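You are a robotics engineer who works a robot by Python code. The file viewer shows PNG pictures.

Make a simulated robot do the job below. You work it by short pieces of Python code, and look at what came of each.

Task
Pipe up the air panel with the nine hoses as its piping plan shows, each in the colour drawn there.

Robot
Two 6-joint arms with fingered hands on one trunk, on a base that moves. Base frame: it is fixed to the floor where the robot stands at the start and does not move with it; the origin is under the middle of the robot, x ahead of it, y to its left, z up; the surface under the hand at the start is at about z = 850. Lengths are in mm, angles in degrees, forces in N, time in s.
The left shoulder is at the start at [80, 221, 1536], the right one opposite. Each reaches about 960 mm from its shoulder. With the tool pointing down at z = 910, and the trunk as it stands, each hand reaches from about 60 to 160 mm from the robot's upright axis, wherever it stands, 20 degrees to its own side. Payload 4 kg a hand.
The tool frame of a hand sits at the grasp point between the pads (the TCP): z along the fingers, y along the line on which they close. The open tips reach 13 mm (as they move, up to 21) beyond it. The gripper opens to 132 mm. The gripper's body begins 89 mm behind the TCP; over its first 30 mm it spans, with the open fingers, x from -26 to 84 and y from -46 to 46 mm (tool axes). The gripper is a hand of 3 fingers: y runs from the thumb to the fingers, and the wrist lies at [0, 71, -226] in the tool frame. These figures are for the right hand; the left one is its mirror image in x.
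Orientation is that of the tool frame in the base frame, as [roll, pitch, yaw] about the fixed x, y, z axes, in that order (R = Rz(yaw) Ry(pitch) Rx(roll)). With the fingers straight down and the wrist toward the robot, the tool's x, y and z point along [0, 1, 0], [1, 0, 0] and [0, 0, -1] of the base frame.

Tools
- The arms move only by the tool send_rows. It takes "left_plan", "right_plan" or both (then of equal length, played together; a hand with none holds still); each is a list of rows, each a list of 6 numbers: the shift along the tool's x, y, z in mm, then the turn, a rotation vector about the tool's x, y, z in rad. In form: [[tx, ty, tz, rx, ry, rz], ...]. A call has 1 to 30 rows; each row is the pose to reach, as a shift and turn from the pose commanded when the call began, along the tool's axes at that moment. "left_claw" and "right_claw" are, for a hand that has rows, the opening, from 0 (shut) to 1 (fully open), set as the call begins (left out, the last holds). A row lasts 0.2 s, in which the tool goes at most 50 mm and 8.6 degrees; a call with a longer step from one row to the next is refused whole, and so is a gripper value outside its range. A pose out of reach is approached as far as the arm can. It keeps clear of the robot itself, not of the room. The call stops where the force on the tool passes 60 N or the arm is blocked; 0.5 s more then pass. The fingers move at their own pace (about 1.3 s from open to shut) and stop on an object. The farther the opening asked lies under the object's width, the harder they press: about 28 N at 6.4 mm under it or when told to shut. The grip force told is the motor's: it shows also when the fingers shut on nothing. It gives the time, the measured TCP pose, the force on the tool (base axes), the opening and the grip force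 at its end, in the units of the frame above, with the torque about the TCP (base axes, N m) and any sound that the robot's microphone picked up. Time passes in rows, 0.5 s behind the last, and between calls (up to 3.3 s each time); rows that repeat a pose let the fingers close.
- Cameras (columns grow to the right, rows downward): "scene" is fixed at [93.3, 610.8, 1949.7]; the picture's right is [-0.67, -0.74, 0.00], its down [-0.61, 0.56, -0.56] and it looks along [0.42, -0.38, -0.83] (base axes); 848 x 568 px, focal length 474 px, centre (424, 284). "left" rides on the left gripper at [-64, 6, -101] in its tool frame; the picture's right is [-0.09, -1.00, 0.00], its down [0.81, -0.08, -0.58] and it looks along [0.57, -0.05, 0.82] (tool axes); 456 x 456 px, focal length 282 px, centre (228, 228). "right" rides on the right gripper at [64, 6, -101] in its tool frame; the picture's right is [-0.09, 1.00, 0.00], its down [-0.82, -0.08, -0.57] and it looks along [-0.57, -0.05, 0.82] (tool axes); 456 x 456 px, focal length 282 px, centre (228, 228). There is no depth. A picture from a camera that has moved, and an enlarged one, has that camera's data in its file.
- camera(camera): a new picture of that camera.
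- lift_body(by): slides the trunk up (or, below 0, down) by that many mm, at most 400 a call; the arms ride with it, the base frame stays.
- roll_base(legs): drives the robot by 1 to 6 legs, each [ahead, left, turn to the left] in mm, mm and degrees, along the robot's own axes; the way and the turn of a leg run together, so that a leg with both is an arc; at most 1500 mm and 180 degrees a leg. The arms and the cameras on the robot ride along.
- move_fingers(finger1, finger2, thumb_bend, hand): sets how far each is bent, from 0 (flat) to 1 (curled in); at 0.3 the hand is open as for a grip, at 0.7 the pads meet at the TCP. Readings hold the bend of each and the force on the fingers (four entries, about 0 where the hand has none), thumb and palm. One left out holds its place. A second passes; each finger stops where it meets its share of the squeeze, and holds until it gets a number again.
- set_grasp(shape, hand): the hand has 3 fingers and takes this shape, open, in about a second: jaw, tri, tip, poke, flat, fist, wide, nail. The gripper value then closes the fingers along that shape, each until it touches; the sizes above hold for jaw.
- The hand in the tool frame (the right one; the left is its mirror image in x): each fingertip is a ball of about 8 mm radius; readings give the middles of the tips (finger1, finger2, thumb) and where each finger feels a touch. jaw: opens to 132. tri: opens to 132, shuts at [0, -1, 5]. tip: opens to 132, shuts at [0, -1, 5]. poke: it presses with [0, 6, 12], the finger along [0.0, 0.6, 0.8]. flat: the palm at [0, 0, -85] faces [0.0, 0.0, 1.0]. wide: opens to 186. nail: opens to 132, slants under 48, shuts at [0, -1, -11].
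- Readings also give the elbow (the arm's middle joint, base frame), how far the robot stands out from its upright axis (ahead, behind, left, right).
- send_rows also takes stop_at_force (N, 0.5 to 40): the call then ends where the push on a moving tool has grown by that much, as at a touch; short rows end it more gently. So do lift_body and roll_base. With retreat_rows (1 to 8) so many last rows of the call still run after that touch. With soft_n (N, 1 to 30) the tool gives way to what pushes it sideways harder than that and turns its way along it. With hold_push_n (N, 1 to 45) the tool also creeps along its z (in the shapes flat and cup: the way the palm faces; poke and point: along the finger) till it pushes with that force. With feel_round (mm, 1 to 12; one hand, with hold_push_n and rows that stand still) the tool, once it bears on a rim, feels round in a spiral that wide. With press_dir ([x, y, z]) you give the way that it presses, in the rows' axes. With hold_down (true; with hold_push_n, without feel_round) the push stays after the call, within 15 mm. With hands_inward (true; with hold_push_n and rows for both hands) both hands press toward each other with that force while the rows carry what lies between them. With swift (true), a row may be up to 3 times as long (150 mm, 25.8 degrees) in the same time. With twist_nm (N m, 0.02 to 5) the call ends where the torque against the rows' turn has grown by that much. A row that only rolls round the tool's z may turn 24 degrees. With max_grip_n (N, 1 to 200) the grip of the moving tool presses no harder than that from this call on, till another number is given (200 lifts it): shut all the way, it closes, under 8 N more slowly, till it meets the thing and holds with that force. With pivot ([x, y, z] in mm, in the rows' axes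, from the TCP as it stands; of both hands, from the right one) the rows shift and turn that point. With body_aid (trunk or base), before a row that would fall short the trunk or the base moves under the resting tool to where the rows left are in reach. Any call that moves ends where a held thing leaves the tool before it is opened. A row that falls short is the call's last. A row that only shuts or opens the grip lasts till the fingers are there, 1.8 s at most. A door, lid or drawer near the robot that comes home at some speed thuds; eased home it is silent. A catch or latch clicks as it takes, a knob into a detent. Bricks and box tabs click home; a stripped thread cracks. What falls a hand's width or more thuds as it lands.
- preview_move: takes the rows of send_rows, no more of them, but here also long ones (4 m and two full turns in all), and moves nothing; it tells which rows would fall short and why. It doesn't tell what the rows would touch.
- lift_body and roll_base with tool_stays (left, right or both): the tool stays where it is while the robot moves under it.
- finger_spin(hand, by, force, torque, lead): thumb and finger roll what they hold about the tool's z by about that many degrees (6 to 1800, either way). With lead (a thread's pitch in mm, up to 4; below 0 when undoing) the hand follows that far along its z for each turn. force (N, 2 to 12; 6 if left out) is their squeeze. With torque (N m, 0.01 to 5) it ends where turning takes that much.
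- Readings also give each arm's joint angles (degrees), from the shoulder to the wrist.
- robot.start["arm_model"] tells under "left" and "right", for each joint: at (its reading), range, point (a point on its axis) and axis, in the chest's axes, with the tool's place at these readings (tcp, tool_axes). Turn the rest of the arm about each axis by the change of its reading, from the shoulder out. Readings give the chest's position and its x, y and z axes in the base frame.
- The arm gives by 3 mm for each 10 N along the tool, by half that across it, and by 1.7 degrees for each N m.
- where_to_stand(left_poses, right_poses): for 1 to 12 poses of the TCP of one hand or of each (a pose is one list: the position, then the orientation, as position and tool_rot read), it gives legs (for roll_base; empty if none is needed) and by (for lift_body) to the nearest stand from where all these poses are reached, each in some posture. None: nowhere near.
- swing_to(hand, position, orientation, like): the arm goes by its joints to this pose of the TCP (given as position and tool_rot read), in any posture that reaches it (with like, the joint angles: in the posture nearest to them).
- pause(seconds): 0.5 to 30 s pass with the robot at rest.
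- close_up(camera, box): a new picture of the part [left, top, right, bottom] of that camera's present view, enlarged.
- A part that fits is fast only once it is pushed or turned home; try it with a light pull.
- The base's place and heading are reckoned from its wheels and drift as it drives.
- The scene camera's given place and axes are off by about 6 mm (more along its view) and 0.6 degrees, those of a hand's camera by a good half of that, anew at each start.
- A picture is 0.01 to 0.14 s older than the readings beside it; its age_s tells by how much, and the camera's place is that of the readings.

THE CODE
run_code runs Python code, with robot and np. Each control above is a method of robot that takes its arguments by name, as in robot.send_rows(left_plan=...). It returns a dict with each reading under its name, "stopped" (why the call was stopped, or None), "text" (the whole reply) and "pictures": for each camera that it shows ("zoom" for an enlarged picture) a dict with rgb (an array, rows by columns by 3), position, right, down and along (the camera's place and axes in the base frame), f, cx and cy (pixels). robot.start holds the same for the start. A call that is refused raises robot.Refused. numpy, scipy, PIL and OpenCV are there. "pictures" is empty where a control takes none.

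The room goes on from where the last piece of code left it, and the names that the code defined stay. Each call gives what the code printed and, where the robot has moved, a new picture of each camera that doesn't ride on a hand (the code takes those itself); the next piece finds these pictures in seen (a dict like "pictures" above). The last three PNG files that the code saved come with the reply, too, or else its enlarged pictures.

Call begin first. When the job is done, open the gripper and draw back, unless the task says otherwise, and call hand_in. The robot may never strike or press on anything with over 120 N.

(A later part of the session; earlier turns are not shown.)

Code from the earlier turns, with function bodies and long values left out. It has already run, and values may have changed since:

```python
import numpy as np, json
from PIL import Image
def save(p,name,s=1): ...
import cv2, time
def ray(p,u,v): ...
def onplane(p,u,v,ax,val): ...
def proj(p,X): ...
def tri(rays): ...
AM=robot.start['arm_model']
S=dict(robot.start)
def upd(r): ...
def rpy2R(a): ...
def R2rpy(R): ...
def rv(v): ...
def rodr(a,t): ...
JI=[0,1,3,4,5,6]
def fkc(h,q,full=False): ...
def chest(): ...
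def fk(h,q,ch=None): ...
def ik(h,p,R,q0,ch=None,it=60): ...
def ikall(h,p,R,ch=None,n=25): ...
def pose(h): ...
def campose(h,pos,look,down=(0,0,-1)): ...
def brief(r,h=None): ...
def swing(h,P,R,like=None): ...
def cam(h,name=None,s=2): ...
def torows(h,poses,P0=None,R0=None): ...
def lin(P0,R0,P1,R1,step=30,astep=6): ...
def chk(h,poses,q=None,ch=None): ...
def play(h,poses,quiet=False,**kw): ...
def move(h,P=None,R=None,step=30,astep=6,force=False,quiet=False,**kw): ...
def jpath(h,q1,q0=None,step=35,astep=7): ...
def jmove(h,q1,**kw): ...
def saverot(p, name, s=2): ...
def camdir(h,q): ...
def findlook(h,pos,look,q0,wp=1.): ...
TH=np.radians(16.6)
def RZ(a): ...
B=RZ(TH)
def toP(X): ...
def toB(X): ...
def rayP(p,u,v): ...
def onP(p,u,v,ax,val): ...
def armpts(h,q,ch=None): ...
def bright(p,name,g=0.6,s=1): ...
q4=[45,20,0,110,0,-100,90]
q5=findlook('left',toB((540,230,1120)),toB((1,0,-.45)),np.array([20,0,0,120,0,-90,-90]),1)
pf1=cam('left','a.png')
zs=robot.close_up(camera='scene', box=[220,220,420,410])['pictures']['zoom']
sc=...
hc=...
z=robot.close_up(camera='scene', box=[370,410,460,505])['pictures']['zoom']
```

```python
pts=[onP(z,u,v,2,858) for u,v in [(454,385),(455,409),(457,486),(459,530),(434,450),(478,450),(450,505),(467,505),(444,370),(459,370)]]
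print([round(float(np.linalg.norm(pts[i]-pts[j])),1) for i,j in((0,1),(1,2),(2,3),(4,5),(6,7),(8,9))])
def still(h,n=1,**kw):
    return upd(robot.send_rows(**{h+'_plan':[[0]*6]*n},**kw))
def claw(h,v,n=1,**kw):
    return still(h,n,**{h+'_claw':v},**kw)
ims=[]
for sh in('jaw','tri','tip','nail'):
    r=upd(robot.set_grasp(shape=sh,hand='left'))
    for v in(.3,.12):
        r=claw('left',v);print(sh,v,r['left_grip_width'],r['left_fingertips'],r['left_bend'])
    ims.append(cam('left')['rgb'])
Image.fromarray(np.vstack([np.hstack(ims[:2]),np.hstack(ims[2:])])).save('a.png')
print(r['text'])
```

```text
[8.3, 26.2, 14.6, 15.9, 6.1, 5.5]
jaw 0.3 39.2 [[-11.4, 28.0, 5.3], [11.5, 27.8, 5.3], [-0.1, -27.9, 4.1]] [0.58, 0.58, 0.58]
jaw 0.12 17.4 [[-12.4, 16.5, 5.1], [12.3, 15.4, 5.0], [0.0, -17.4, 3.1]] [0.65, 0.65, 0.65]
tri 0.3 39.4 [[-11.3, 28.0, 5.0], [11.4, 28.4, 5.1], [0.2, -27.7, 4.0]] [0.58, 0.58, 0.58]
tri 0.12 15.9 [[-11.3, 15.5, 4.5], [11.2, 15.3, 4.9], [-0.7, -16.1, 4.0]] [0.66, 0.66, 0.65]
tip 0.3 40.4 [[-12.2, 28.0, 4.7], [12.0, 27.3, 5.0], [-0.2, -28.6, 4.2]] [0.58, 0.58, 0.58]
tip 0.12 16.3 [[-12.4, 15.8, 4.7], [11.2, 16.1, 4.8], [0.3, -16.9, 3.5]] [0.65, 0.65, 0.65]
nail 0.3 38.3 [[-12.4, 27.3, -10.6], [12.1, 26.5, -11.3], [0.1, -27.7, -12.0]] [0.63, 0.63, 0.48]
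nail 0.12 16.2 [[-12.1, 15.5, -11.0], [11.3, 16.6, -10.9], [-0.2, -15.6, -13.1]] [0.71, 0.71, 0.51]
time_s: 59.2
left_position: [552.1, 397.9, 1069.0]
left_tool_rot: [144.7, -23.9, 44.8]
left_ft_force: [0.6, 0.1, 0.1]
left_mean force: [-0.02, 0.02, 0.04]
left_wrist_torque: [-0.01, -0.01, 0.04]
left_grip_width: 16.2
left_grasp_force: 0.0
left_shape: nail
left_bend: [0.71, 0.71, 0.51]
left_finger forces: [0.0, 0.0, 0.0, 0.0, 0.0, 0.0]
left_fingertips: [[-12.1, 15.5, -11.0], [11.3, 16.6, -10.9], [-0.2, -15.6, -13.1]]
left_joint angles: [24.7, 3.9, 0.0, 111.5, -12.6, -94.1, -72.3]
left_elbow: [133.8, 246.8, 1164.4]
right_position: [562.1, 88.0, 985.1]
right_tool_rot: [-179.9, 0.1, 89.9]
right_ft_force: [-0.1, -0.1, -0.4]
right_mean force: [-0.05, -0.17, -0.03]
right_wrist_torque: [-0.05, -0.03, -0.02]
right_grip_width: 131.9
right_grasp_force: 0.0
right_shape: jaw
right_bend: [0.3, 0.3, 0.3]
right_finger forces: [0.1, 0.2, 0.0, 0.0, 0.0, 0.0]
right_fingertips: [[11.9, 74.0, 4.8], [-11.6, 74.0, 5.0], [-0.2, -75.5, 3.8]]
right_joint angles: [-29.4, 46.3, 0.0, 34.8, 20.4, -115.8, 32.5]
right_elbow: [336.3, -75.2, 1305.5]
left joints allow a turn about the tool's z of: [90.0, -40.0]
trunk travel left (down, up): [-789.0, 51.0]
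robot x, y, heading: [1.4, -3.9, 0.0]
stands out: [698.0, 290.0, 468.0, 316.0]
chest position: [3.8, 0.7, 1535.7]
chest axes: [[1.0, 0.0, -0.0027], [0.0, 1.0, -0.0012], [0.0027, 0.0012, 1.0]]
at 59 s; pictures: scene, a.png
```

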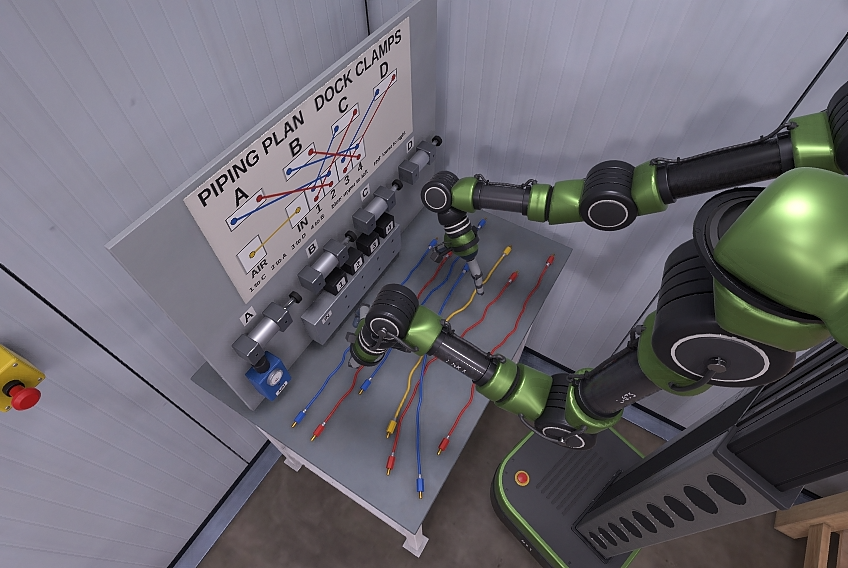

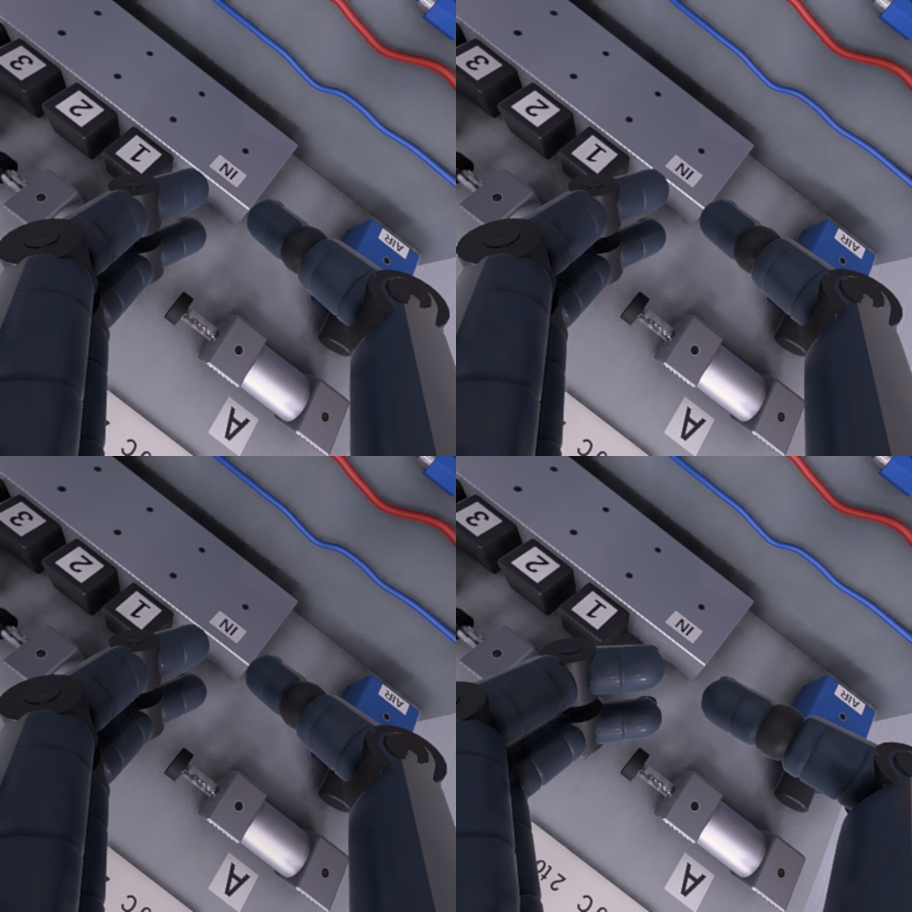

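```python
def mkchest(x,y,hd,z):  # panel frame pose of base, heading relative to panel frame
    return toB([x,y,z])+np.array([0,0,0]),RZ(TH+np.radians(hd))
def Rgrasp(h,a,tilt=0,roll=0):
    # a: plug direction (panel frame); returns tool R in base frame
    a=np.array(a,float);a/=np.linalg.norm(a);d=np.array([0,0,-1.]);d-=a*(d@a);d/=np.linalg.norm(d)
    d=rodr(a,np.radians(roll))@d
    t=np.radians(tilt);z=d*np.cos(t)+a*np.sin(t);f=a*np.cos(t)-d*np.sin(t)
    x=f if h=='left' else -f
    return B@np.array([x,np.cross(z,x),z]).T
def margin(h,q):
    rg=np.array(AM[h]['range']);return np.minimum(q-rg[:,0],rg[:,1]-q)[JI].min()
PORT0=dict(AL=(758,377,1096),AR=(758,292,1096),BL=(758,183,1096),BR=(758,98,1096),CL=(758,-11,1096),CR=(758,-96,1096),DL=(758,-205,1096),DR=(758,-290,1096),
 IN=(750,196,951),AIR=(758,370,935),u1=(750,126,973),l1=(750,126,930),u2=(750,57,973),l2=(750,57,930),u3=(750,-12,973),l3=(750,-12,930),u4=(750,-82,973),l4=(750,-82,930))
for bx,bz,tilt in((0,1536,10),(0,1585,10),(0,1450,10),(-80,1536,10),(0,1536,0)):
  ch=mkchest(bx,30,0,bz);print('base',bx,bz,tilt)
  for h,sg in(('left',1),('right',-1)):
    s=''
    for k in('AL','BL','CL','DR','AIR','IN','l2','l4'):
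        q,ep,er=ik(h,toB(np.array(PORT0[k])-[22,0,-5]),Rgrasp(h,(1,0,0),tilt),[0,30,0,70,0,-90,-70*sg],ch)
        s+=' %s:%s'%(k,'%d(%d)'%(margin(h,q),q[5]) if ep<1 and er<.5 else '--')
    for x in(400,550,680):
      for y in (400,-150) :
        q,ep,er=ik(h,toB((x,y,863)),Rgrasp(h,(0,sg,0),tilt),[0,30,0,70,0,-90,0],ch)
        s+=' (%d,%d):%s'%(x,y,'%d'%margin(h,q) if ep<1 and er<.5 else '--')
    print(h,s)
```

```text
base 0 1536 10
left  AL:26(-88) BL:16(-98) CL:-- DR:-- AIR:-- IN:16(-74) l2:-- l4:-- (400,400):-- (400,-150):-- (550,400):12 (550,-150):-- (680,400):-- (680,-150):--
right  AL:-- BL:-- CL:16(-98) DR:24(-90) AIR:-- IN:-- l2:-- l4:-- (400,400):-- (400,-150):-- (550,400):-- (550,-150):7 (680,400):-- (680,-150):--
base 0 1585 10
left  AL:32(-82) BL:22(-92) CL:-- DR:-- AIR:-- IN:-- l2:-- l4:-- (400,400):5 (400,-150):-- (550,400):-- (550,-150):-- (680,400):-- (680,-150):--
right  AL:-- BL:-- CL:19(-89) DR:30(-84) AIR:-- IN:-- l2:-- l4:-- (400,400):-- (400,-150):0 (550,400):-- (550,-150):-- (680,400):-- (680,-150):--
base 0 1450 10
left  AL:17(-97) BL:7(-107) CL:11(-103) DR:-- AIR:35(-79) IN:22(-92) l2:-- l4:-- (400,400):-- (400,-150):1 (550,400):-- (550,-150):-- (680,400):-- (680,-150):--
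right  AL:-- BL:-- CL:6(-108) DR:15(-99) AIR:-- IN:-- l2:-- l4:25(-89) (400,400):-- (400,-150):-- (550,400):-- (550,-150):-- (680,400):-- (680,-150):--
base -80 1536 10
left  AL:-- BL:-- CL:-- DR:-- AIR:-- IN:-- l2:-- l4:-- (400,400):0 (400,-150):-- (550,400):-- (550,-150):-- (680,400):-- (680,-150):--
right  AL:-- BL:-- CL:-- DR:-- AIR:-- IN:-- l2:-- l4:-- (400,400):-- (400,-150):-- (550,400):-- (550,-150):-- (680,400):-- (680,-150):--
base 0 1536 0
left  AL:24(-90) BL:16(-98) CL:-- DR:-- AIR:-- IN:-- l2:-- l4:-- (400,400):-- (400,-150):20 (550,400):14 (550,-150):-- (680,400):-- (680,-150):--
right  AL:-- BL:-- CL:-- DR:22(-92) AIR:-- IN:-- l2:-- l4:-- (400,400):-- (400,-150):-- (550,400):-- (550,-150):5 (680,400):-- (680,-150):--
at 59 s; pictures: none, as the robot has not moved
```

```python
ZM={}
for h in('left','right'):
    P,R,pts,axs=fkc(h,np.zeros(7),True)
    ZM[h]=dict(P=P,R=R,pts=pts,axs=axs,w=R.T@(pts[5]-P))
    print(h,pts,axs)
def ang(a,u,v):
    u=u-a*(u@a);v=v-a*(v@a);return np.arctan2(a@np.cross(u,v),u@v)
def wrap(d): return (d+180)%360-180
def aik(h,P,R,ch=None,lim=True):
    c,C=ch or chest();P=C.T@(np.array(P)-c);R=C.T@R;m=ZM[h];pts=m['pts'];ax=m['axs']
    W=P+R@m['w'];sh=pts[1]
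    q1=ang(ax[0],np.array([1.,0,0]),W-sh);R1=rodr(ax[0],q1);w=R1.T@(W-sh)
    u=pts[3]-sh;f=pts[5]-pts[3];L1=np.linalg.norm(u);L2=np.linalg.norm(f);D=np.linalg.norm(w)
    cs=(D*D-L1*L1-L2*L2)/(2*L1*L2)
    if abs(cs)>1:return []
    q4=np.arccos(cs)-ang(ax[3],u,f)
    q2=ang(ax[1],u+rodr(ax[3],q4)@f,w)
    Rw=(R1@rodr(ax[1],q2)@rodr(ax[3],q4)).T@R@m['R'].T
    a5,a6,a7=ax[4],ax[5],ax[6];t=Rw@a7;out=[]
    b=np.arccos(np.clip(t@a5,-1,1));b0=ang(a6,a5,a7)
    for s in(-1,1):
        q6=s*b-b0;v=rodr(a6,q6)@a7;q5=ang(a5,v,t)
        R7=(rodr(a5,q5)@rodr(a6,q6)).T@Rw;q7=ang(a7,a6,R7@a6)
        q=wrap(np.degrees([q1,q2,0,q4,q5,q6,q7]))
        if not lim or margin(h,q)>=0: out.append(q)
    return sorted(out,key=lambda q:q[5])
for h in('left','right'):print(aik(h,*pose(h),lim=False),S[h+'_joint angles'])
def mg(h,P,R,ch):
    s=[q for q in aik(h,P,R,ch,False) if q[5]<0]
    return margin(h,s[0]) if s else -99
for bx in(60,120,180):
 for bz in(1450,1520,1580):
  tilt=10
  ch=mkchest(bx,30,0,bz);print('base',bx,bz,tilt)
  for h,sg in(('left',1),('right',-1)):
    s=''
    for k in('AL','BL','CL','DL','DR','AIR','IN','l1','l4','u4'):
        s+=' %s:%d'%(k,mg(h,toB(np.array(PORT0[k])-[22,0,-5]),Rgrasp(h,(1,0,0),tilt),ch))
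    s+=' |'
    for y in (400*sg,200*sg,0):
      for x in(400,550,680):
        s+=' %d'%mg(h,toB((x,y,863)),Rgrasp(h,(0,sg,0),tilt),ch)
      s+=','
    print(h[0],s)
```

```text
left [[  76.6   219.4   104.1 ]
 [  76.8   219.5     0.5 ]
 [  77.    219.61 -111.98]
 [ 115.47  219.81 -374.39]
 [  77.65  219.9  -483.98]
 [  78.16  220.06 -716.5 ]
 [  78.34  220.16 -786.46]] [[-0. -0.  1.]
 [ 0. -1. -0.]
 [ 0.  0.  0.]
 [ 0. -1. -0.]
 [-0. -0.  1.]
 [ 0. -1. -0.]
 [-0. -0.  1.]]
right [[  76.6  -222.3   103.7 ]
 [  76.81 -222.19    0.1 ]
 [  77.04 -222.06 -112.45]
 [ 115.57 -221.89 -374.88]
 [  77.82 -221.75 -484.34]
 [  78.29 -221.49 -716.96]
 [  78.4  -221.46 -786.89]] [[ 0.  0. -1.]
 [-0. -1. -0.]
 [ 0.  0.  0.]
 [-0. -1. -0.]
 [ 0.  0. -1.]
 [-0. -1. -0.]
 [ 0.  0. -1.]]
[array([ 24.9 ,   4.34,   0.  , 110.69, -12.41, -93.78, -72.25]), array([ 24.9 ,   4.34,   0.  , 110.69, 167.59,  93.77, 107.74])] [24.7, 3.9, 0.0, 111.5, -12.6, -94.1, -72.3]
[array([ -29.28,   48.46,    0.  ,   30.19,   20.09, -113.57,   31.67]), array([ -29.28,   48.46,    0.  ,   30.19, -159.92,  113.56, -148.34])] [-29.4, 46.3, 0.0, 34.8, 20.4, -115.8, 32.5]
base 60 1450 10
l  AL:11 BL:0 CL:-1 DL:-99 DR:-99 AIR:28 IN:15 l1:15 l4:-99 u4:-99 | -17 -14 -99, -24 -19 4, -15 -9 -99,
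r  AL:-99 BL:-99 CL:-2 DL:4 DR:9 AIR:-99 IN:-99 l1:-99 l4:15 u4:10 | -12 -10 -99, -24 -19 0, -19 -13 -99,
base 60 1520 10
l  AL:18 BL:7 CL:5 DL:-99 DR:-99 AIR:37 IN:24 l1:25 l4:-99 u4:-99 | -6 -2 -99, -12 -6 -99, -4 7 -99,
r  AL:-99 BL:-99 CL:4 DL:11 DR:16 AIR:-99 IN:-99 l1:-99 l4:25 u4:19 | -2 1 -99, -12 -6 -99, -7 0 -99,
base 60 1580 10
l  AL:25 BL:14 CL:13 DL:-99 DR:-99 AIR:37 IN:33 l1:-99 l4:-99 u4:-99 | 3 11 -99, -2 7 -99, 6 -99 -99,
r  AL:-99 BL:-99 CL:11 DL:18 DR:23 AIR:-99 IN:-99 l1:-99 l4:19 u4:28 | 6 17 -99, -2 6 -99, 2 -99 -99,
base 120 1450 10
l  AL:6 BL:-4 CL:-9 DL:-99 DR:-99 AIR:24 IN:10 l1:9 l4:10 u4:3 | -14 -16 -7, -23 -22 -12, -14 -13 -99,
r  AL:-99 BL:-6 CL:-8 DL:0 DR:4 AIR:-99 IN:-99 l1:9 l4:10 u4:5 | -10 -13 -4, -23 -22 -12, -17 -17 -3,
base 120 1520 10
l  AL:14 BL:2 CL:-3 DL:-99 DR:-99 AIR:33 IN:18 l1:18 l4:-99 u4:15 | -4 -5 9, -11 -10 4, -3 0 -99,
r  AL:-99 BL:1 CL:-2 DL:6 DR:12 AIR:-99 IN:-99 l1:-99 l4:18 u4:13 | 0 -2 -99, -11 -10 3, -7 -5 -99,
base 120 1580 10
l  AL:21 BL:8 CL:3 DL:-99 DR:-99 AIR:41 IN:26 l1:27 l4:-99 u4:-99 | 4 5 -99, -1 1 -99, 6 15 -99,
r  AL:-99 BL:12 CL:4 DL:13 DR:19 AIR:-99 IN:-99 l1:-99 l4:27 u4:21 | 8 9 -99, -1 0 -99, 2 7 -99,
base 180 1450 10
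l  AL:3 BL:-8 CL:-15 DL:-8 DR:-99 AIR:22 IN:6 l1:4 l4:1 u4:-4 | -10 -17 -13, -20 -24 -18, -11 -15 -8,
r  AL:-99 BL:-14 CL:-13 DL:-4 DR:1 AIR:-99 IN:1 l1:0 l4:5 u4:0 | -5 -13 -10, -20 -23 -18, -14 -19 -12,
base 180 1520 10
l  AL:11 BL:-1 CL:-9 DL:1 DR:-99 AIR:31 IN:14 l1:13 l4:11 u4:4 | 0 -6 -1, -9 -12 -5, -1 -3 12,
r  AL:-99 BL:-7 CL:-7 DL:3 DR:9 AIR:-99 IN:15 l1:10 l4:13 u4:8 | 3 -2 2, -9 -12 -5, -4 -7 1,
base 180 1580 10
l  AL:18 BL:4 CL:-3 DL:-99 DR:-99 AIR:39 IN:22 l1:21 l4:-99 u4:15 | 8 3 13, 0 -1 9, 8 7 -99,
r  AL:-99 BL:0 CL:-1 DL:10 DR:16 AIR:-99 IN:-99 l1:19 l4:21 u4:16 | 12 6 18, 0 -1 8, 5 3 -99,
at 59 s; pictures: none, as the robot has not moved
```

```python
QH=[20,-15,0,120,0,-90,-60]
for h in('left','right'):
    q0=np.array(S[h+'_joint angles'])
    print(h)
    for t in np.linspace(0,1,5):print(armpts(h,q0+(np.array(QH)-q0)*t))
print(toP(fk('left',QH)[0]),toP(fk('right',QH)[0]))
```

```text
left
{'elbow': array([ 202.57,  196.84, 1164.16]), 'wrist': array([ 524.7 ,  242.62, 1276.29]), 'f': array([ 661.77,  147.63, 1105.14]), 't': array([ 631.94,  287.36, 1016.77]), 'cam': array([ 532.38,  226.17, 1122.36])}
{'elbow': array([ 172.14,  191.83, 1160.23]), 'wrist': array([ 499.85,  231.58, 1257.48]), 'f': array([ 635.82,  125.45, 1092.09]), 't': array([604.72, 258.67, 994.58]), 'cam': array([ 506.3 ,  204.59, 1105.  ])}
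{'elbow': array([ 141.33,  188.06, 1158.85]), 'wrist': array([ 473.84,  221.49, 1241.03]), 'f': array([ 608.57,  105.1 , 1081.64]), 't': array([575.21, 231.03, 975.55]), 'cam': array([ 478.6 ,  184.05, 1090.71])}
{'elbow': array([ 110.38,  185.56, 1160.03]), 'wrist': array([ 446.88,  212.43, 1226.98]), 'f': array([ 580.34,   86.74, 1073.69]), 't': array([543.73, 204.64, 959.75]), 'cam': array([ 449.6 ,  164.71, 1079.54])}
{'elbow': array([  79.55,  184.33, 1163.77]), 'wrist': array([ 419.21,  204.46, 1215.34]), 'f': array([ 551.46,   70.45, 1068.17]), 't': array([510.62, 179.67, 947.23]), 'cam': array([ 419.64,  146.73, 1071.5 ])}
right
{'elbow': array([ 303.82, -169.49, 1303.99]), 'wrist': array([ 627.51,  -95.89, 1213.33]), 'f': array([ 640.16, -100.04,  974.74]), 't': array([479.09, -52.29, 974.75]), 'cam': array([ 583.99,  -16.55, 1087.49])}
{'elbow': array([ 239.35, -233.6 , 1233.68]), 'wrist': array([ 578.92, -230.89, 1178.06]), 'f': array([ 661.85, -198.56,  956.31]), 't': array([ 503.51, -163.79,  912.24]), 'cam': array([ 565.46, -137.29, 1055.25])}
{'elbow': array([ 148.51, -263.77, 1184.86]), 'wrist': array([ 484.67, -334.57, 1164.9 ]), 'f': array([ 623.4 , -287.67,  976.1 ]), 't': array([ 481.59, -274.56,  886.99]), 'cam': array([ 494.88, -241.88, 1041.09])}
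{'elbow': array([  50.28, -251.83, 1161.  ]), 'wrist': array([ 363.7 , -392.97, 1176.93]), 'f': array([ 535.56, -344.98, 1018.01]), 't': array([ 418.97, -367.52,  899.17]), 'cam': array([ 389.99, -315.13, 1045.49])}
{'elbow': array([ -34.77, -199.35, 1163.78]), 'wrist': array([ 238.4 , -402.13, 1215.43]), 'f': array([ 422.37, -362.46, 1068.21]), 't': array([ 328.38, -431.54,  947.31]), 'cam': array([ 271.6 , -353.  , 1072.21])}
[ 524.01  131.89 1016.24] [ 365.75 -398.86 1016.31]
at 59 s; pictures: none, as the robot has not moved
```

```python
r=upd(robot.lift_body(by=45));brief(r)
upd(robot.set_grasp(shape='jaw',hand='left'))
qr=[-12,-10,0,120,0,-100,-50];ql=[15,-12,0,122,0,-100,-50]
for h,q in(('left',ql),('right',qr)):
    q0=np.array(S[h+'_joint angles']);print(h)
    for t in np.linspace(0,1,5):print(armpts(h,q0+(np.array(q)-q0)*t))
```

```text
t=60 stop=None | l p=[552.0, 398.5, 1113.2] rpy=[144.7, -23.9, 44.8] F=[0.5, -0.2, -0.2] w=15.7 g=0.1 | r p=[560.9, 88.8, 1029.0] rpy=[-179.9, 0.1, 89.9] F=[-1.1, 0.3, 0.0] w=131.9 g=0.0
left
{'elbow': array([ 204.63,  198.35, 1208.74]), 'wrist': array([ 526.29,  244.65, 1321.99]), 'f': array([ 663.86,  149.94, 1151.09]), 't': array([ 633.89,  289.61, 1062.67]), 'cam': array([ 534.28,  228.22, 1168.08])}
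{'elbow': array([ 179.03,  193.02, 1205.21]), 'wrist': array([ 505.02,  225.8 , 1310.49]), 'f': array([ 642.05,  120.31, 1145.57]), 't': array([ 606.34,  250.82, 1045.99]), 'cam': array([ 510.58,  196.18, 1158.46])}
{'elbow': array([ 152.95,  189.9 , 1203.5 ]), 'wrist': array([ 482.51,  208.85, 1300.75]), 'f': array([ 618.1 ,   94.13, 1140.87]), 't': array([ 575.41,  214.82, 1032.07]), 'cam': array([ 484.69,  166.89, 1151.56])}
{'elbow': array([ 126.66,  189.01, 1203.62]), 'wrist': array([ 459.01,  193.9 , 1292.78]), 'f': array([ 592.32,   71.39, 1136.81]), 't': array([ 541.49,  181.9 , 1020.93]), 'cam': array([ 457.01,  140.59, 1147.26])}
{'elbow': array([ 100.44,  190.37, 1205.58]), 'wrist': array([ 434.78,  180.99, 1286.6 ]), 'f': array([ 565.  ,   52.03, 1133.24]), 't': array([ 504.97,  152.31, 1012.55]), 'cam': array([ 427.94,  117.41, 1145.42])}
right
{'elbow': array([ 304.47, -168.35, 1347.47]), 'wrist': array([ 628.61,  -94.66, 1258.52]), 'f': array([ 641.07,  -98.87, 1019.92]), 't': array([ 480.05,  -50.94, 1020.05]), 'cam': array([ 585.09,  -15.3 , 1132.7 ])}
{'elbow': array([ 244.05, -200.07, 1282.57]), 'wrist': array([ 581.24, -149.93, 1235.7 ]), 'f': array([ 653.56, -113.12, 1010.95]), 't': array([491.11, -96.96, 971.27]), 'cam': array([ 553.88,  -60.89, 1111.81])}
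{'elbow': array([ 167.1 , -223.17, 1235.44]), 'wrist': array([ 510.3 , -198.53, 1231.36]), 'f': array([ 625.32, -127.63, 1034.28]), 't': array([ 479.06, -145.92,  953.68]), 'cam': array([ 493.99, -108.18, 1106.47])}
{'elbow': array([  79.36, -234.34, 1208.87]), 'wrist': array([ 421.27, -235.78, 1247.65]), 'f': array([ 558.83, -138.51, 1078.21]), 't': array([ 445.3 , -193.87,  967.44]), 'cam': array([ 413.45, -153.04, 1116.81])}
{'elbow': array([ -12.49, -231.83, 1204.44]), 'wrist': array([ 320.87, -258.59, 1285.48]), 'f': array([ 464.19, -144.51, 1132.07]), 't': array([ 393.68, -237.76, 1011.41]), 'cam': array([ 321.71, -193.21, 1144.93])}
at 61 s; pictures: scene
```

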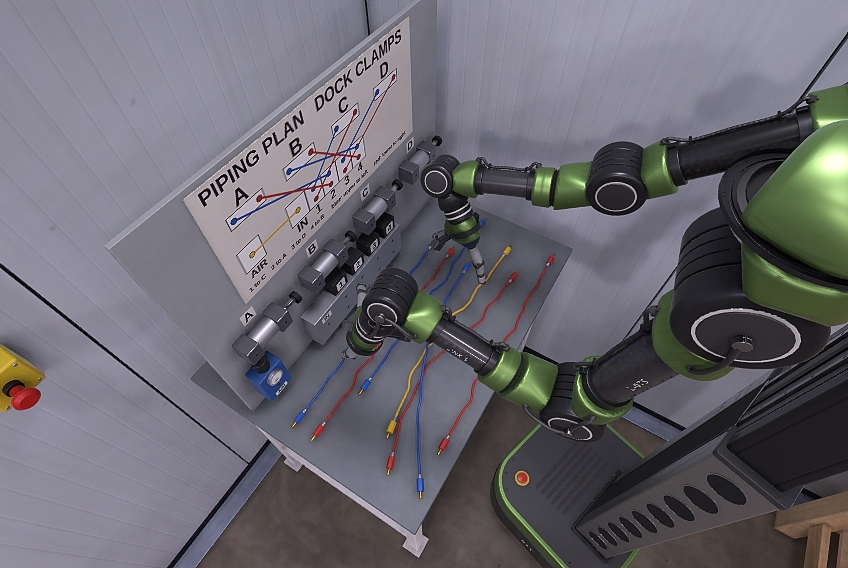

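```python
jmove('left',ql);jmove('right',qr)
def basepose():
    x,y,hd=S['robot x, y, heading'];p=toP([x,y,0]);return np.array([p[0],p[1],hd-np.degrees(TH)])
def drive(x,y,hd,**kw):
    # straight sidestep/advance to panel-frame pose; turn handled as own leg
    b=basepose();legs=[]
    d=RZ(np.radians(b[2])).T@np.array([x-b[0],y-b[1],0])
    if np.linalg.norm(d)>2: legs.append([float(d[0]),float(d[1]),0.])
    if abs(wrap(hd-b[2]))>.3: legs.append([0.,0.,float(wrap(hd-b[2]))])
    if not legs:return
    r=upd(robot.roll_base(legs=legs,**kw));print('drive',r['stopped'],basepose(),r['stands out']);return r
drive(0,30,0);drive(100,30,0)
print(S['chest position'],S['chest axes'])
```

```text
t=63 stop=None | l p=[476.6, 254.4, 1079.2] rpy=[133.8, -7.7, 55.2] F=[0.2, 0.3, 0.8] w=131.6 g=0.2
  q [14.7, -11.9, 0.0, 121.9, -0.3, -100.0, -50.1]
t=67 stop=None | r p=[460.2, -69.6, 1078.6] rpy=[133.5, 7.5, 151.5] F=[-0.4, 0.1, 0.8] w=131.9 g=0.1
  q [-11.8, -10.1, 0.0, 119.9, 0.1, -99.7, -50.1]
drive None [ 0.44 31.59  0.  ] [537.0, 290.0, 349.0, 304.0]
drive None [97.65 34.23 -0.4 ] [535.0, 290.0, 348.0, 305.0]
[84.6, 58.7, 1580.4] [[0.9587, 0.2845, 0.0005], [-0.2845, 0.9587, -0.0002], [-0.0005, 0.0, 1.0]]
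at 71 s; pictures: scene
```

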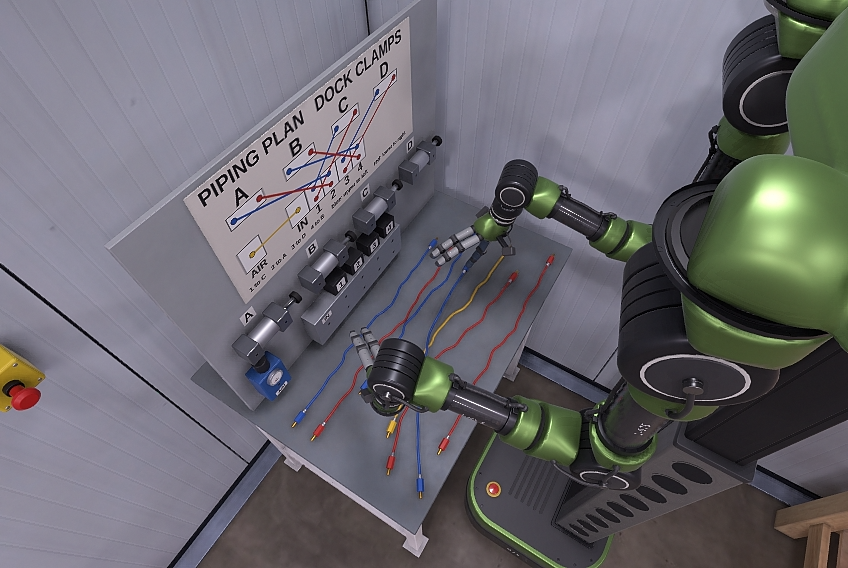

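```python
def Pp(h): return toP(pose(h)[0])
def gray(p): return p['rgb'].astype(float).mean(2)
def find_hole(p,X,srch=14):
    # X base frame; returns subpixel centre of dark blob or None
    d=np.array(X)-p['position'];z=d@p['along']
    if z<40:return None
    u,v=proj(p,X);r=3.3*p['f']/z;H,W=p['rgb'].shape[:2]
    if not(r+6<u<W-r-6 and r+6<v<H-r-6):return None
    g=p['rgb'].astype(float).max(2).astype(np.float32)
    a=cv2.GaussianBlur(g,(0,0),r*.45);b=cv2.medianBlur(g.astype(np.uint8),int(r*2.6)*2+1).astype(float)
    sc=(b-a)/(b+10);sr=srch*p['f']/z
    yy,xx=np.mgrid[:H,:W];m=(xx+.5-u)**2+(yy+.5-v)**2<sr**2
    j,i=np.unravel_index(np.argmax(np.where(m,sc,-9)),sc.shape)
    if sc[j,i]<.25:return None
    cx,cy=i+.5,j+.5
    for _ in range(3):
        rr=np.hypot(xx+.5-cx,yy+.5-cy);ring=(rr>r*1.7)&(rr<r*2.4);bg=np.median(g[ring]);lo=np.percentile(g[rr<r],20)
        w=np.clip((bg*.85+lo*.15-g)/((bg-lo)*.5+1e-6),0,1)*(rr<r*1.5)
        if w.sum()<1:return None
        cx,cy=(w*(xx+.5)).sum()/w.sum(),(w*(yy+.5)).sum()/w.sum()
    if np.percentile(np.abs(g[ring]-bg),90)>.3*bg+4:return None
    ar=w.sum()/(np.pi*r*r)
    if not .35<ar<1.6:return None
    return np.array([cx,cy])
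PORT={k:np.array(v,float) for k,v in PORT0.items()}
OBS=[]
def view(h,draw=None,srch=14):
    p=cam(h);o={}
    for k,X in PORT.items():
        uv=find_hole(p,toB(X),srch)
        if uv is not None:o[k]=uv
    OBS.append((h,p,o));return p,o
def annot(p,o):
    im=np.ascontiguousarray(p['rgb']).copy()
    for k,uv in o.items():
        cv2.circle(im,(int(uv[0]),int(uv[1])),10,(0,255,0),1);cv2.putText(im,k,(int(uv[0])+8,int(uv[1])-8),0,.4,(255,255,0),1)
    return im
def grid(ims,name,n=3):
    ims=list(ims)
    while len(ims)%n:ims.append(np.zeros_like(ims[0]))
    Image.fromarray(np.vstack([np.hstack(ims[i:i+n]) for i in range(0,len(ims),n)])).save(name)
def dirv(yaw,pitch=0):
    y,p=np.radians([yaw,pitch]);return np.array([np.cos(y)*np.cos(p),np.sin(y)*np.cos(p),np.sin(p)])
VL=[((620,330,1060),0,40,0),((640,340,980),0,25,0),((630,250,1080),25,35,15),((630,170,1000),0,25,-15),((620,120,1070),-15,45,0),((630,60,990),-20,25,10),((600,200,1020),20,40,-20)]
for P,yw,t,ro in VL:print(mg('left',toB(P),Rgrasp('left',dirv(yw),t,ro),None))
```

```text
33.94807351500572
43.550091336976664
3.68454077763694
29.416627578452875
36.563582805950034
28.669550727424976
26.42161132536043
at 71 s; pictures: none, as the robot has not moved
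```

```python
ims=[]
for P,yw,t,ro in VL:
    move('left',toB(P),Rgrasp('left',dirv(yw),t,ro),quiet=True);still('left',2)
    p,o=view('left',srch=18);ims.append(annot(p,o));print(list(o))
grid(ims,'a.png',4)
```

```text
['AL', 'AR', 'IN', 'AIR', 'l1']
['AIR']
['AL', 'AR', 'IN', 'AIR']
['BL', 'BR', 'IN', 'u1', 'l1', 'u2', 'l2', 'l3']
['BL', 'BR', 'CL', 'IN', 'u1', 'l1', 'u2', 'l2', 'u3', 'l3', 'u4', 'l4']
['BR', 'CL', 'IN', 'u1', 'l1', 'u2', 'l2', 'u3', 'l3', 'u4', 'l4']
['AL', 'AR', 'BL', 'IN', 'AIR', 'u1', 'l1', 'u2', 'l2']
at 88 s; pictures: scene, a.png
```

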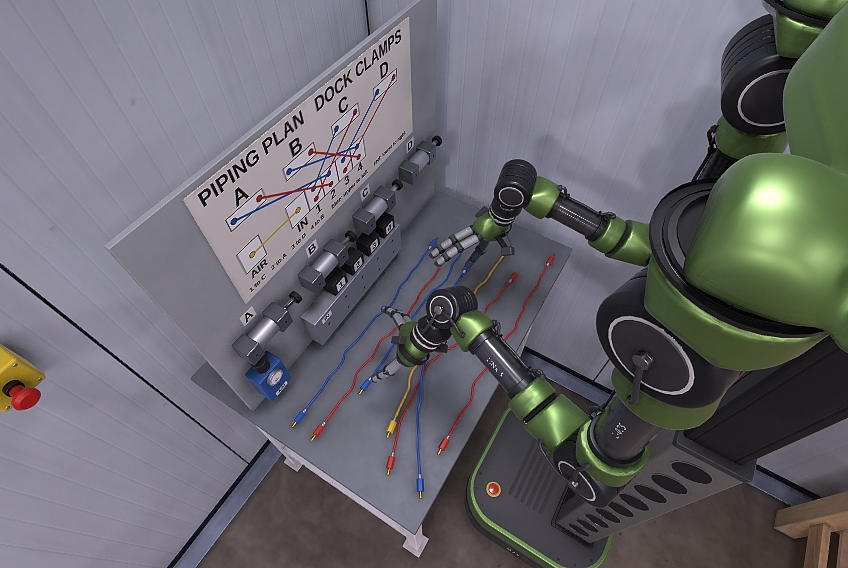

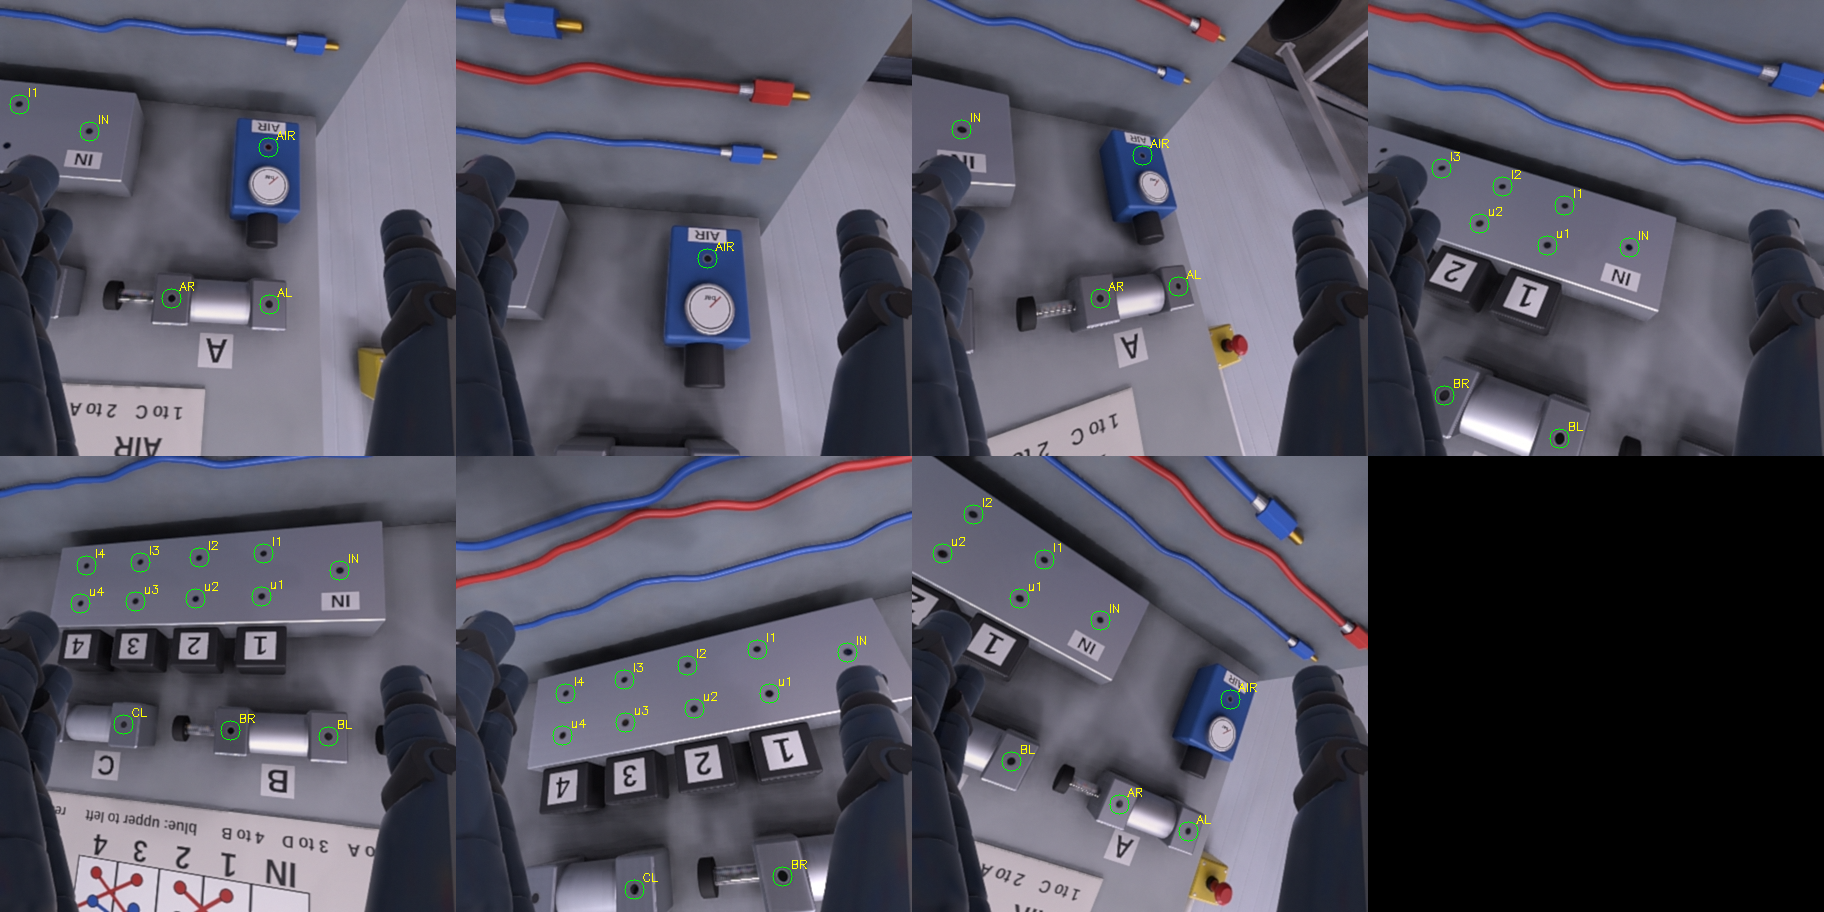

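```python
move('left',toB((560,350,1080)),Rgrasp('left',dirv(0),35,0),quiet=True)
VR=[((620,-250,1070),0,42,0),((640,-200,1110),-20,35,-15),((630,-110,1070),0,40,15),((630,-50,990),0,25,-15),((620,0,1070),15,45,0),((630,40,990),20,25,10),((600,-130,1040),-15,40,20),((640,-260,1100),15,30,10)]
print([round(mg('right',toB(P),Rgrasp('right',dirv(yw),t,ro),None)) for P,yw,t,ro in VR])
ims=[]
for P,yw,t,ro in VR:
    move('right',toB(P),Rgrasp('right',dirv(yw),t,ro),quiet=True);still('right',2)
    p,o=view('right',srch=18);ims.append(annot(p,o));print(list(o))
grid([cv2.resize(i,(342,342)) for i in ims],'a.png',4)
from scipy.optimize import least_squares
HE={'left':np.zeros(6),'right':np.zeros(6)}
def corr(p,h,e=None):
    e=HE[h] if e is None else e
    M=np.array([p['right'],p['down'],p['along']]).T;u,_,vt=np.linalg.svd(M);M=u@vt
    M2=M@rv(e[3:]);q=dict(p);q['position']=p['position']+M@e[:3];q['right'],q['down'],q['along']=M2.T
    return q
keys=list(PORT)
def res(x):
    he={'left':x[:6],'right':x[6:12]};X=x[12:].reshape(-1,3);out=[]
    for h,p,o in OBS:
        q=corr(p,h,he[h])
        for k,uv in o.items():out+=list(proj(q,toB(X[keys.index(k)]))-uv)
    out+=list(x[[0,1,2,6,7,8]]/4*.4)+list(x[[3,4,5,9,10,11]]/.007*.4)
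    return np.array(out)
s=least_squares(res,np.r_[np.zeros(12),np.array([PORT[k] for k in keys]).ravel()],loss='soft_l1')
print(s.x[:3],np.degrees(s.x[3:6]),s.x[6:9],np.degrees(s.x[9:12]),np.std(s.fun),np.abs(s.fun).max())
for k,X in zip(keys,s.x[12:].reshape(-1,3)):print(k,X,sum(k in o for _,_,o in OBS))
```

```text
[32, 8, 32, 14, 32, 32, 27, 31]
['DL', 'DR']
['DL', 'DR']
['CR', 'DL', 'u4', 'l4']
['CR', 'u3', 'l3', 'u4', 'l4']
['BR', 'CL', 'u3', 'l3', 'u4', 'l4']
['u2', 'l2', 'u3', 'l3']
['CR', 'DL', 'DR', 'u4', 'l4']
['CL', 'DR', 'u2', 'l2', 'l3']
[-0.71 -6.69  4.67] [-0.02 -0.02  0.23] [26.53 -1.43  5.53] [ 0.24 -4.43 -0.6 ] 2.5045765795037553 24.468223417319678
AL [ 772.82  376.67 1088.65] 3
AR [ 771.86  288.72 1088.68] 3
BL [ 762.63  176.84 1087.64] 3
BR [ 768.39   90.66 1087.98] 4
CL [ 752.64  -11.84 1086.32] 4
CR [ 783.69 -103.58 1086.24] 3
DL [ 774.65 -215.52 1086.01] 4
DR [ 770.1  -301.24 1088.13] 4
IN [770.18 188.55 930.02] 6
AIR [773.81 373.49 928.48] 4
u1 [766.21 114.45 955.39] 4
l1 [769.2  114.32 906.59] 5
u2 [755.    50.81 960.19] 6
l2 [758.17  49.36 913.57] 6
u3 [765.9  -21.53 955.26] 5
l3 [764.58 -21.37 909.49] 7
u4 [771.18 -94.33 952.72] 6
l4 [772.19 -95.37 904.52] 6
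at 109 s; pictures: scene, a.png
```

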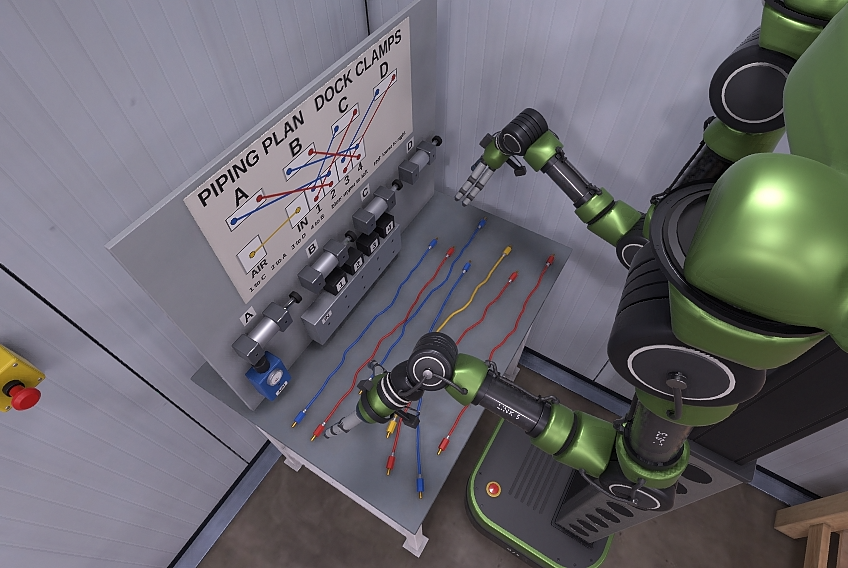

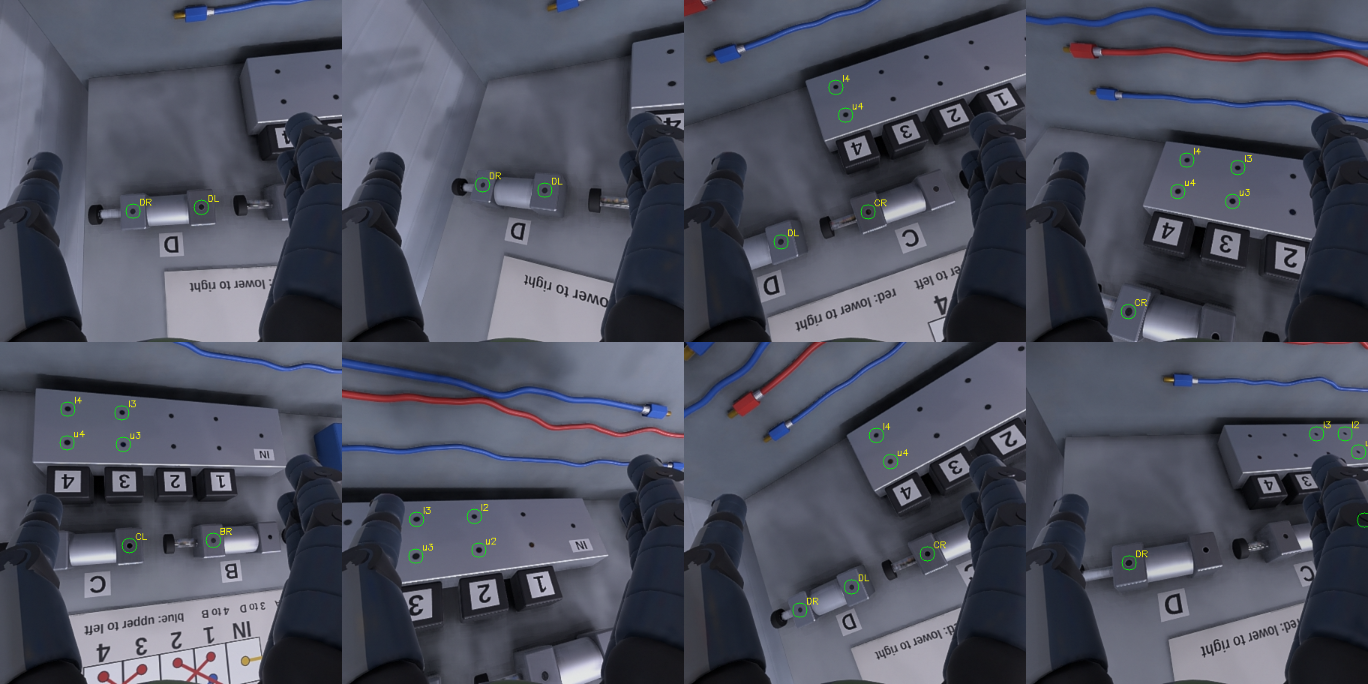

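```python
OBS[-1][2].pop('CL')
def fit():
    global s
    s=least_squares(res,np.r_[HE['left'],HE['right'],np.array([PORT[k] for k in keys]).ravel()],loss='cauchy',f_scale=1.0)
    print(s.x[:3],np.degrees(s.x[3:6]),s.x[6:9],np.degrees(s.x[9:12]),np.std(s.fun),np.abs(s.fun).max())
    HE['left']=s.x[:6];HE['right']=s.x[6:12]
    for k,X in zip(keys,s.x[12:].reshape(-1,3)):PORT[k]=X
fit()
for i,(h,p,o) in enumerate(OBS):
    q=corr(p,h);print(i,h,{k:(proj(q,toB(PORT[k]))-uv).round(1).tolist() for k,uv in o.items()})
for k in keys:print(k,PORT[k])
```

```text
[-0.34 -5.48  5.59] [-0.02  0.04  0.21] [ 3.5  -0.84 -1.51] [-0.14  0.17 -0.  ] 4.822543483059971 40.56691229033345
0 left {'AL': [-0.2, 0.4], 'AR': [-0.1, 0.4], 'IN': [0.2, 0.5], 'AIR': [0.4, 0.7], 'l1': [-0.2, 0.2]}
1 left {'AIR': [-0.5, 0.1]}
2 left {'AL': [-0.0, 0.1], 'AR': [-0.1, 0.1], 'IN': [-0.5, -0.9], 'AIR': [0.0, -0.1]}
3 left {'BL': [-0.3, 0.4], 'BR': [0.2, 0.4], 'IN': [-0.0, 1.0], 'u1': [-0.2, 0.7], 'l1': [-0.0, 0.8], 'u2': [-0.4, 0.5], 'l2': [-0.3, 0.7], 'l3': [-0.1, 0.6]}
4 left {'BL': [0.1, 0.0], 'BR': [-0.3, 0.4], 'CL': [0.0, 0.6], 'IN': [0.0, 0.7], 'u1': [-0.1, 0.4], 'l1': [-0.1, 0.4], 'u2': [-0.1, -0.0], 'l2': [0.1, 0.2], 'u3': [-0.0, 0.3], 'l3': [-0.2, 0.2], 'u4': [0.0, 0.6], 'l4': [0.0, 0.6]}
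5 left {'BR': [-0.4, -0.5], 'CL': [-0.3, -0.5], 'IN': [0.1, -0.3], 'u1': [0.2, -0.4], 'l1': [0.0, -0.5], 'u2': [0.8, -0.7], 'l2': [0.8, -0.6], 'u3': [0.0, -0.6], 'l3': [-0.1, -0.6], 'u4': [-0.0, -0.4], 'l4': [-0.0, -0.3]}
6 left {'AL': [0.5, -0.5], 'AR': [0.6, -0.3], 'BL': [0.4, -1.1], 'IN': [0.4, -0.6], 'AIR': [0.5, -0.8], 'u1': [0.2, -0.8], 'l1': [0.4, -0.8], 'u2': [0.0, -0.8], 'l2': [0.0, -0.5]}
7 right {'DL': [-0.3, 0.7], 'DR': [-1.8, 0.1]}
8 right {'DL': [-0.1, -0.9], 'DR': [-0.5, -0.6]}
9 right {'CR': [-0.4, -1.1], 'DL': [0.3, -0.8], 'u4': [-0.2, -1.2], 'l4': [-0.2, -1.1]}
10 right {'CR': [0.2, 0.6], 'u3': [-0.0, -0.2], 'l3': [0.2, -0.5], 'u4': [-0.7, 0.1], 'l4': [-0.6, -0.0]}
11 right {'BR': [0.5, -0.1], 'CL': [0.3, 0.2], 'u3': [0.7, -0.2], 'l3': [0.8, -0.3], 'u4': [0.5, 0.3], 'l4': [0.4, 0.3]}
12 right {'u2': [0.0, 0.1], 'l2': [-0.2, 0.1], 'u3': [-2.9, 0.6], 'l3': [-2.5, 0.2]}
13 right {'CR': [-0.1, 0.2], 'DL': [0.4, 0.6], 'DR': [0.3, -0.6], 'u4': [-0.0, -0.0], 'l4': [-0.0, -0.0]}
14 right {'DR': [0.6, 0.6], 'u2': [-35.5, 0.5], 'l2': [-34.8, -0.1], 'l3': [-40.6, 0.5]}
AL [ 773.08  377.37 1089.5 ]
AR [ 772.4   289.67 1089.55]
BL [ 768.44  177.97 1088.54]
BR [ 771.59   91.02 1088.98]
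CL [ 771.99  -19.89 1089.2 ]
CR [ 773.94 -106.78 1089.2 ]
DL [ 771.6  -217.35 1089.71]
DR [ 775.05 -306.68 1088.75]
IN [772.11 189.32 930.39]
AIR [774.14 374.18 929.61]
u1 [770.26 114.9  954.88]
l1 [771.2  114.84 906.87]
u2 [766.99  47.13 956.08]
l2 [767.57  47.   909.17]
u3 [770.65 -23.32 954.59]
l3 [769.78 -23.15 907.6 ]
u4 [771.06 -92.76 954.75]
l4 [770.93 -92.76 907.4 ]
at 109 s; pictures: none, as the robot has not moved
```

```python
for k in keys:PORT[k][0]=772
for i,(h,p,o) in enumerate(OBS):
    q=corr(p,h);o.clear()
    for k in keys:
        uv=find_hole(q,toB(PORT[k]),5)
        if uv is not None:o[k]=uv
NV=len(OBS)
def res2(x,show=False):
    he={'left':x[:6],'right':x[6:12]};X=x[12:66].reshape(-1,3);V=x[66:66+6*NV].reshape(-1,6);pl=x[-2:];out=[]
    for (h,p,o),v in zip(OBS,V):
        q=corr(p,h,he[h]+v);r_={k:proj(q,toB(X[keys.index(k)]))-uv for k,uv in o.items()}
        for e in r_.values():out+=list(e/.2)
        if show:print(h,len(o),np.abs(list(r_.values())).max().round(2),v[:3],np.degrees(v[3:]))
        out+=list(v[:3]/.35)+list(v[3:]/np.radians(.1))
    out+=list(x[[0,1,2,6,7,8]]/3.5)+list(x[[3,4,5,9,10,11]]/.007)
    out+=list((X[:,0]-pl[0]-pl[1]*X[:,1]/1000)/.7)
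    return np.array(out)
s=least_squares(res2,np.r_[HE['left'],HE['right'],np.array([PORT[k] for k in keys]).ravel(),np.zeros(6*NV),772,0],loss='soft_l1',f_scale=1.5,x_scale='jac')
res2(s.x,True)
print(s.x[:3],np.degrees(s.x[3:6]),s.x[6:9],np.degrees(s.x[9:12]),s.x[-2:])
sd=np.sqrt(np.diag(np.linalg.inv(s.jac.T@s.jac)));print('sd',sd[:3],np.degrees(sd[3:6]),sd[6:9],np.degrees(sd[9:12]),sd[12:15])
HE['left']=s.x[:6];HE['right']=s.x[6:12]
for k,X in zip(keys,s.x[12:66].reshape(-1,3)):PORT[k]=X;print(k,X,sum(k in o for _,_,o in OBS))
```

```text
left 5 0.1 [0.13 0.06 0.29] [-0.05  0.07  0.03]
left 1 0.02 [-0.06  0.01  0.  ] [-0.   -0.02  0.  ]
left 4 0.08 [-0.03 -0.02 -0.32] [ 0.03 -0.03  0.04]
left 9 0.08 [0.08 0.39 0.24] [-0.11  0.   -0.06]
left 12 0.08 [-0.03  0.19 -0.15] [-0.04 -0.02  0.02]
left 11 0.09 [-0.08 -0.38 -0.04] [ 0.09 -0.01  0.01]
left 9 0.09 [-0.01 -0.31  0.02] [ 0.08  0.03 -0.02]
right 5 0.08 [-0.75  0.1  -0.13] [-0.02 -0.21  0.02]
right 4 0.16 [-0.31 -0.23 -0.52] [ 0.16 -0.05 -0.1 ]
right 11 0.09 [ 0.05 -0.26  0.35] [0.06 0.04 0.04]
right 7 0.08 [ 0.23 -0.16 -0.11] [ 0.05  0.07 -0.04]
right 12 0.12 [0.7  0.01 0.11] [-0.02  0.15  0.04]
right 7 0.19 [-0.31  0.1  -0.75] [-0.04 -0.08  0.  ]
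right 9 0.13 [0.09 0.25 0.24] [-0.05  0.07  0.08]
right 10 0.12 [0.21 0.18 0.61] [-0.14 -0.02 -0.06]
[-0.55 -4.6   6.  ] [-0.04  0.21  0.29] [ 1.02 -0.31 -1.8 ] [-0.16  0.29 -0.07] [774.3   -0.39]
sd [0.62 0.68 0.62] [0.1  0.1  0.08] [0.64 0.71 0.63] [0.1  0.1  0.08] [1.1  0.87 0.82]
AL [ 774.31  378.56 1090.21] 3
AR [ 774.09  290.64 1090.03] 3
BL [ 774.16  179.05 1089.9 ] 4
BR [ 774.28   91.17 1089.8 ] 4
CL [ 774.36  -20.56 1089.67] 4
CR [ 774.22 -108.35 1089.72] 4
DL [ 774.36 -220.43 1089.66] 5
DR [ 774.48 -308.68 1089.57] 4
IN [774.24 190.28 930.1 ] 8
AIR [774.16 374.96 930.5 ] 4
u1 [774.21 115.33 954.02] 8
l1 [774.26 115.41 906.03] 9
u2 [774.16  45.47 953.95] 9
l2 [774.25  45.48 905.97] 10
u3 [774.25 -24.41 953.85] 8
l3 [774.33 -24.42 905.86] 10
u4 [774.42 -94.35 953.76] 9
l4 [774.44 -94.33 905.8 ] 10
at 109 s; pictures: none, as the robot has not moved
```

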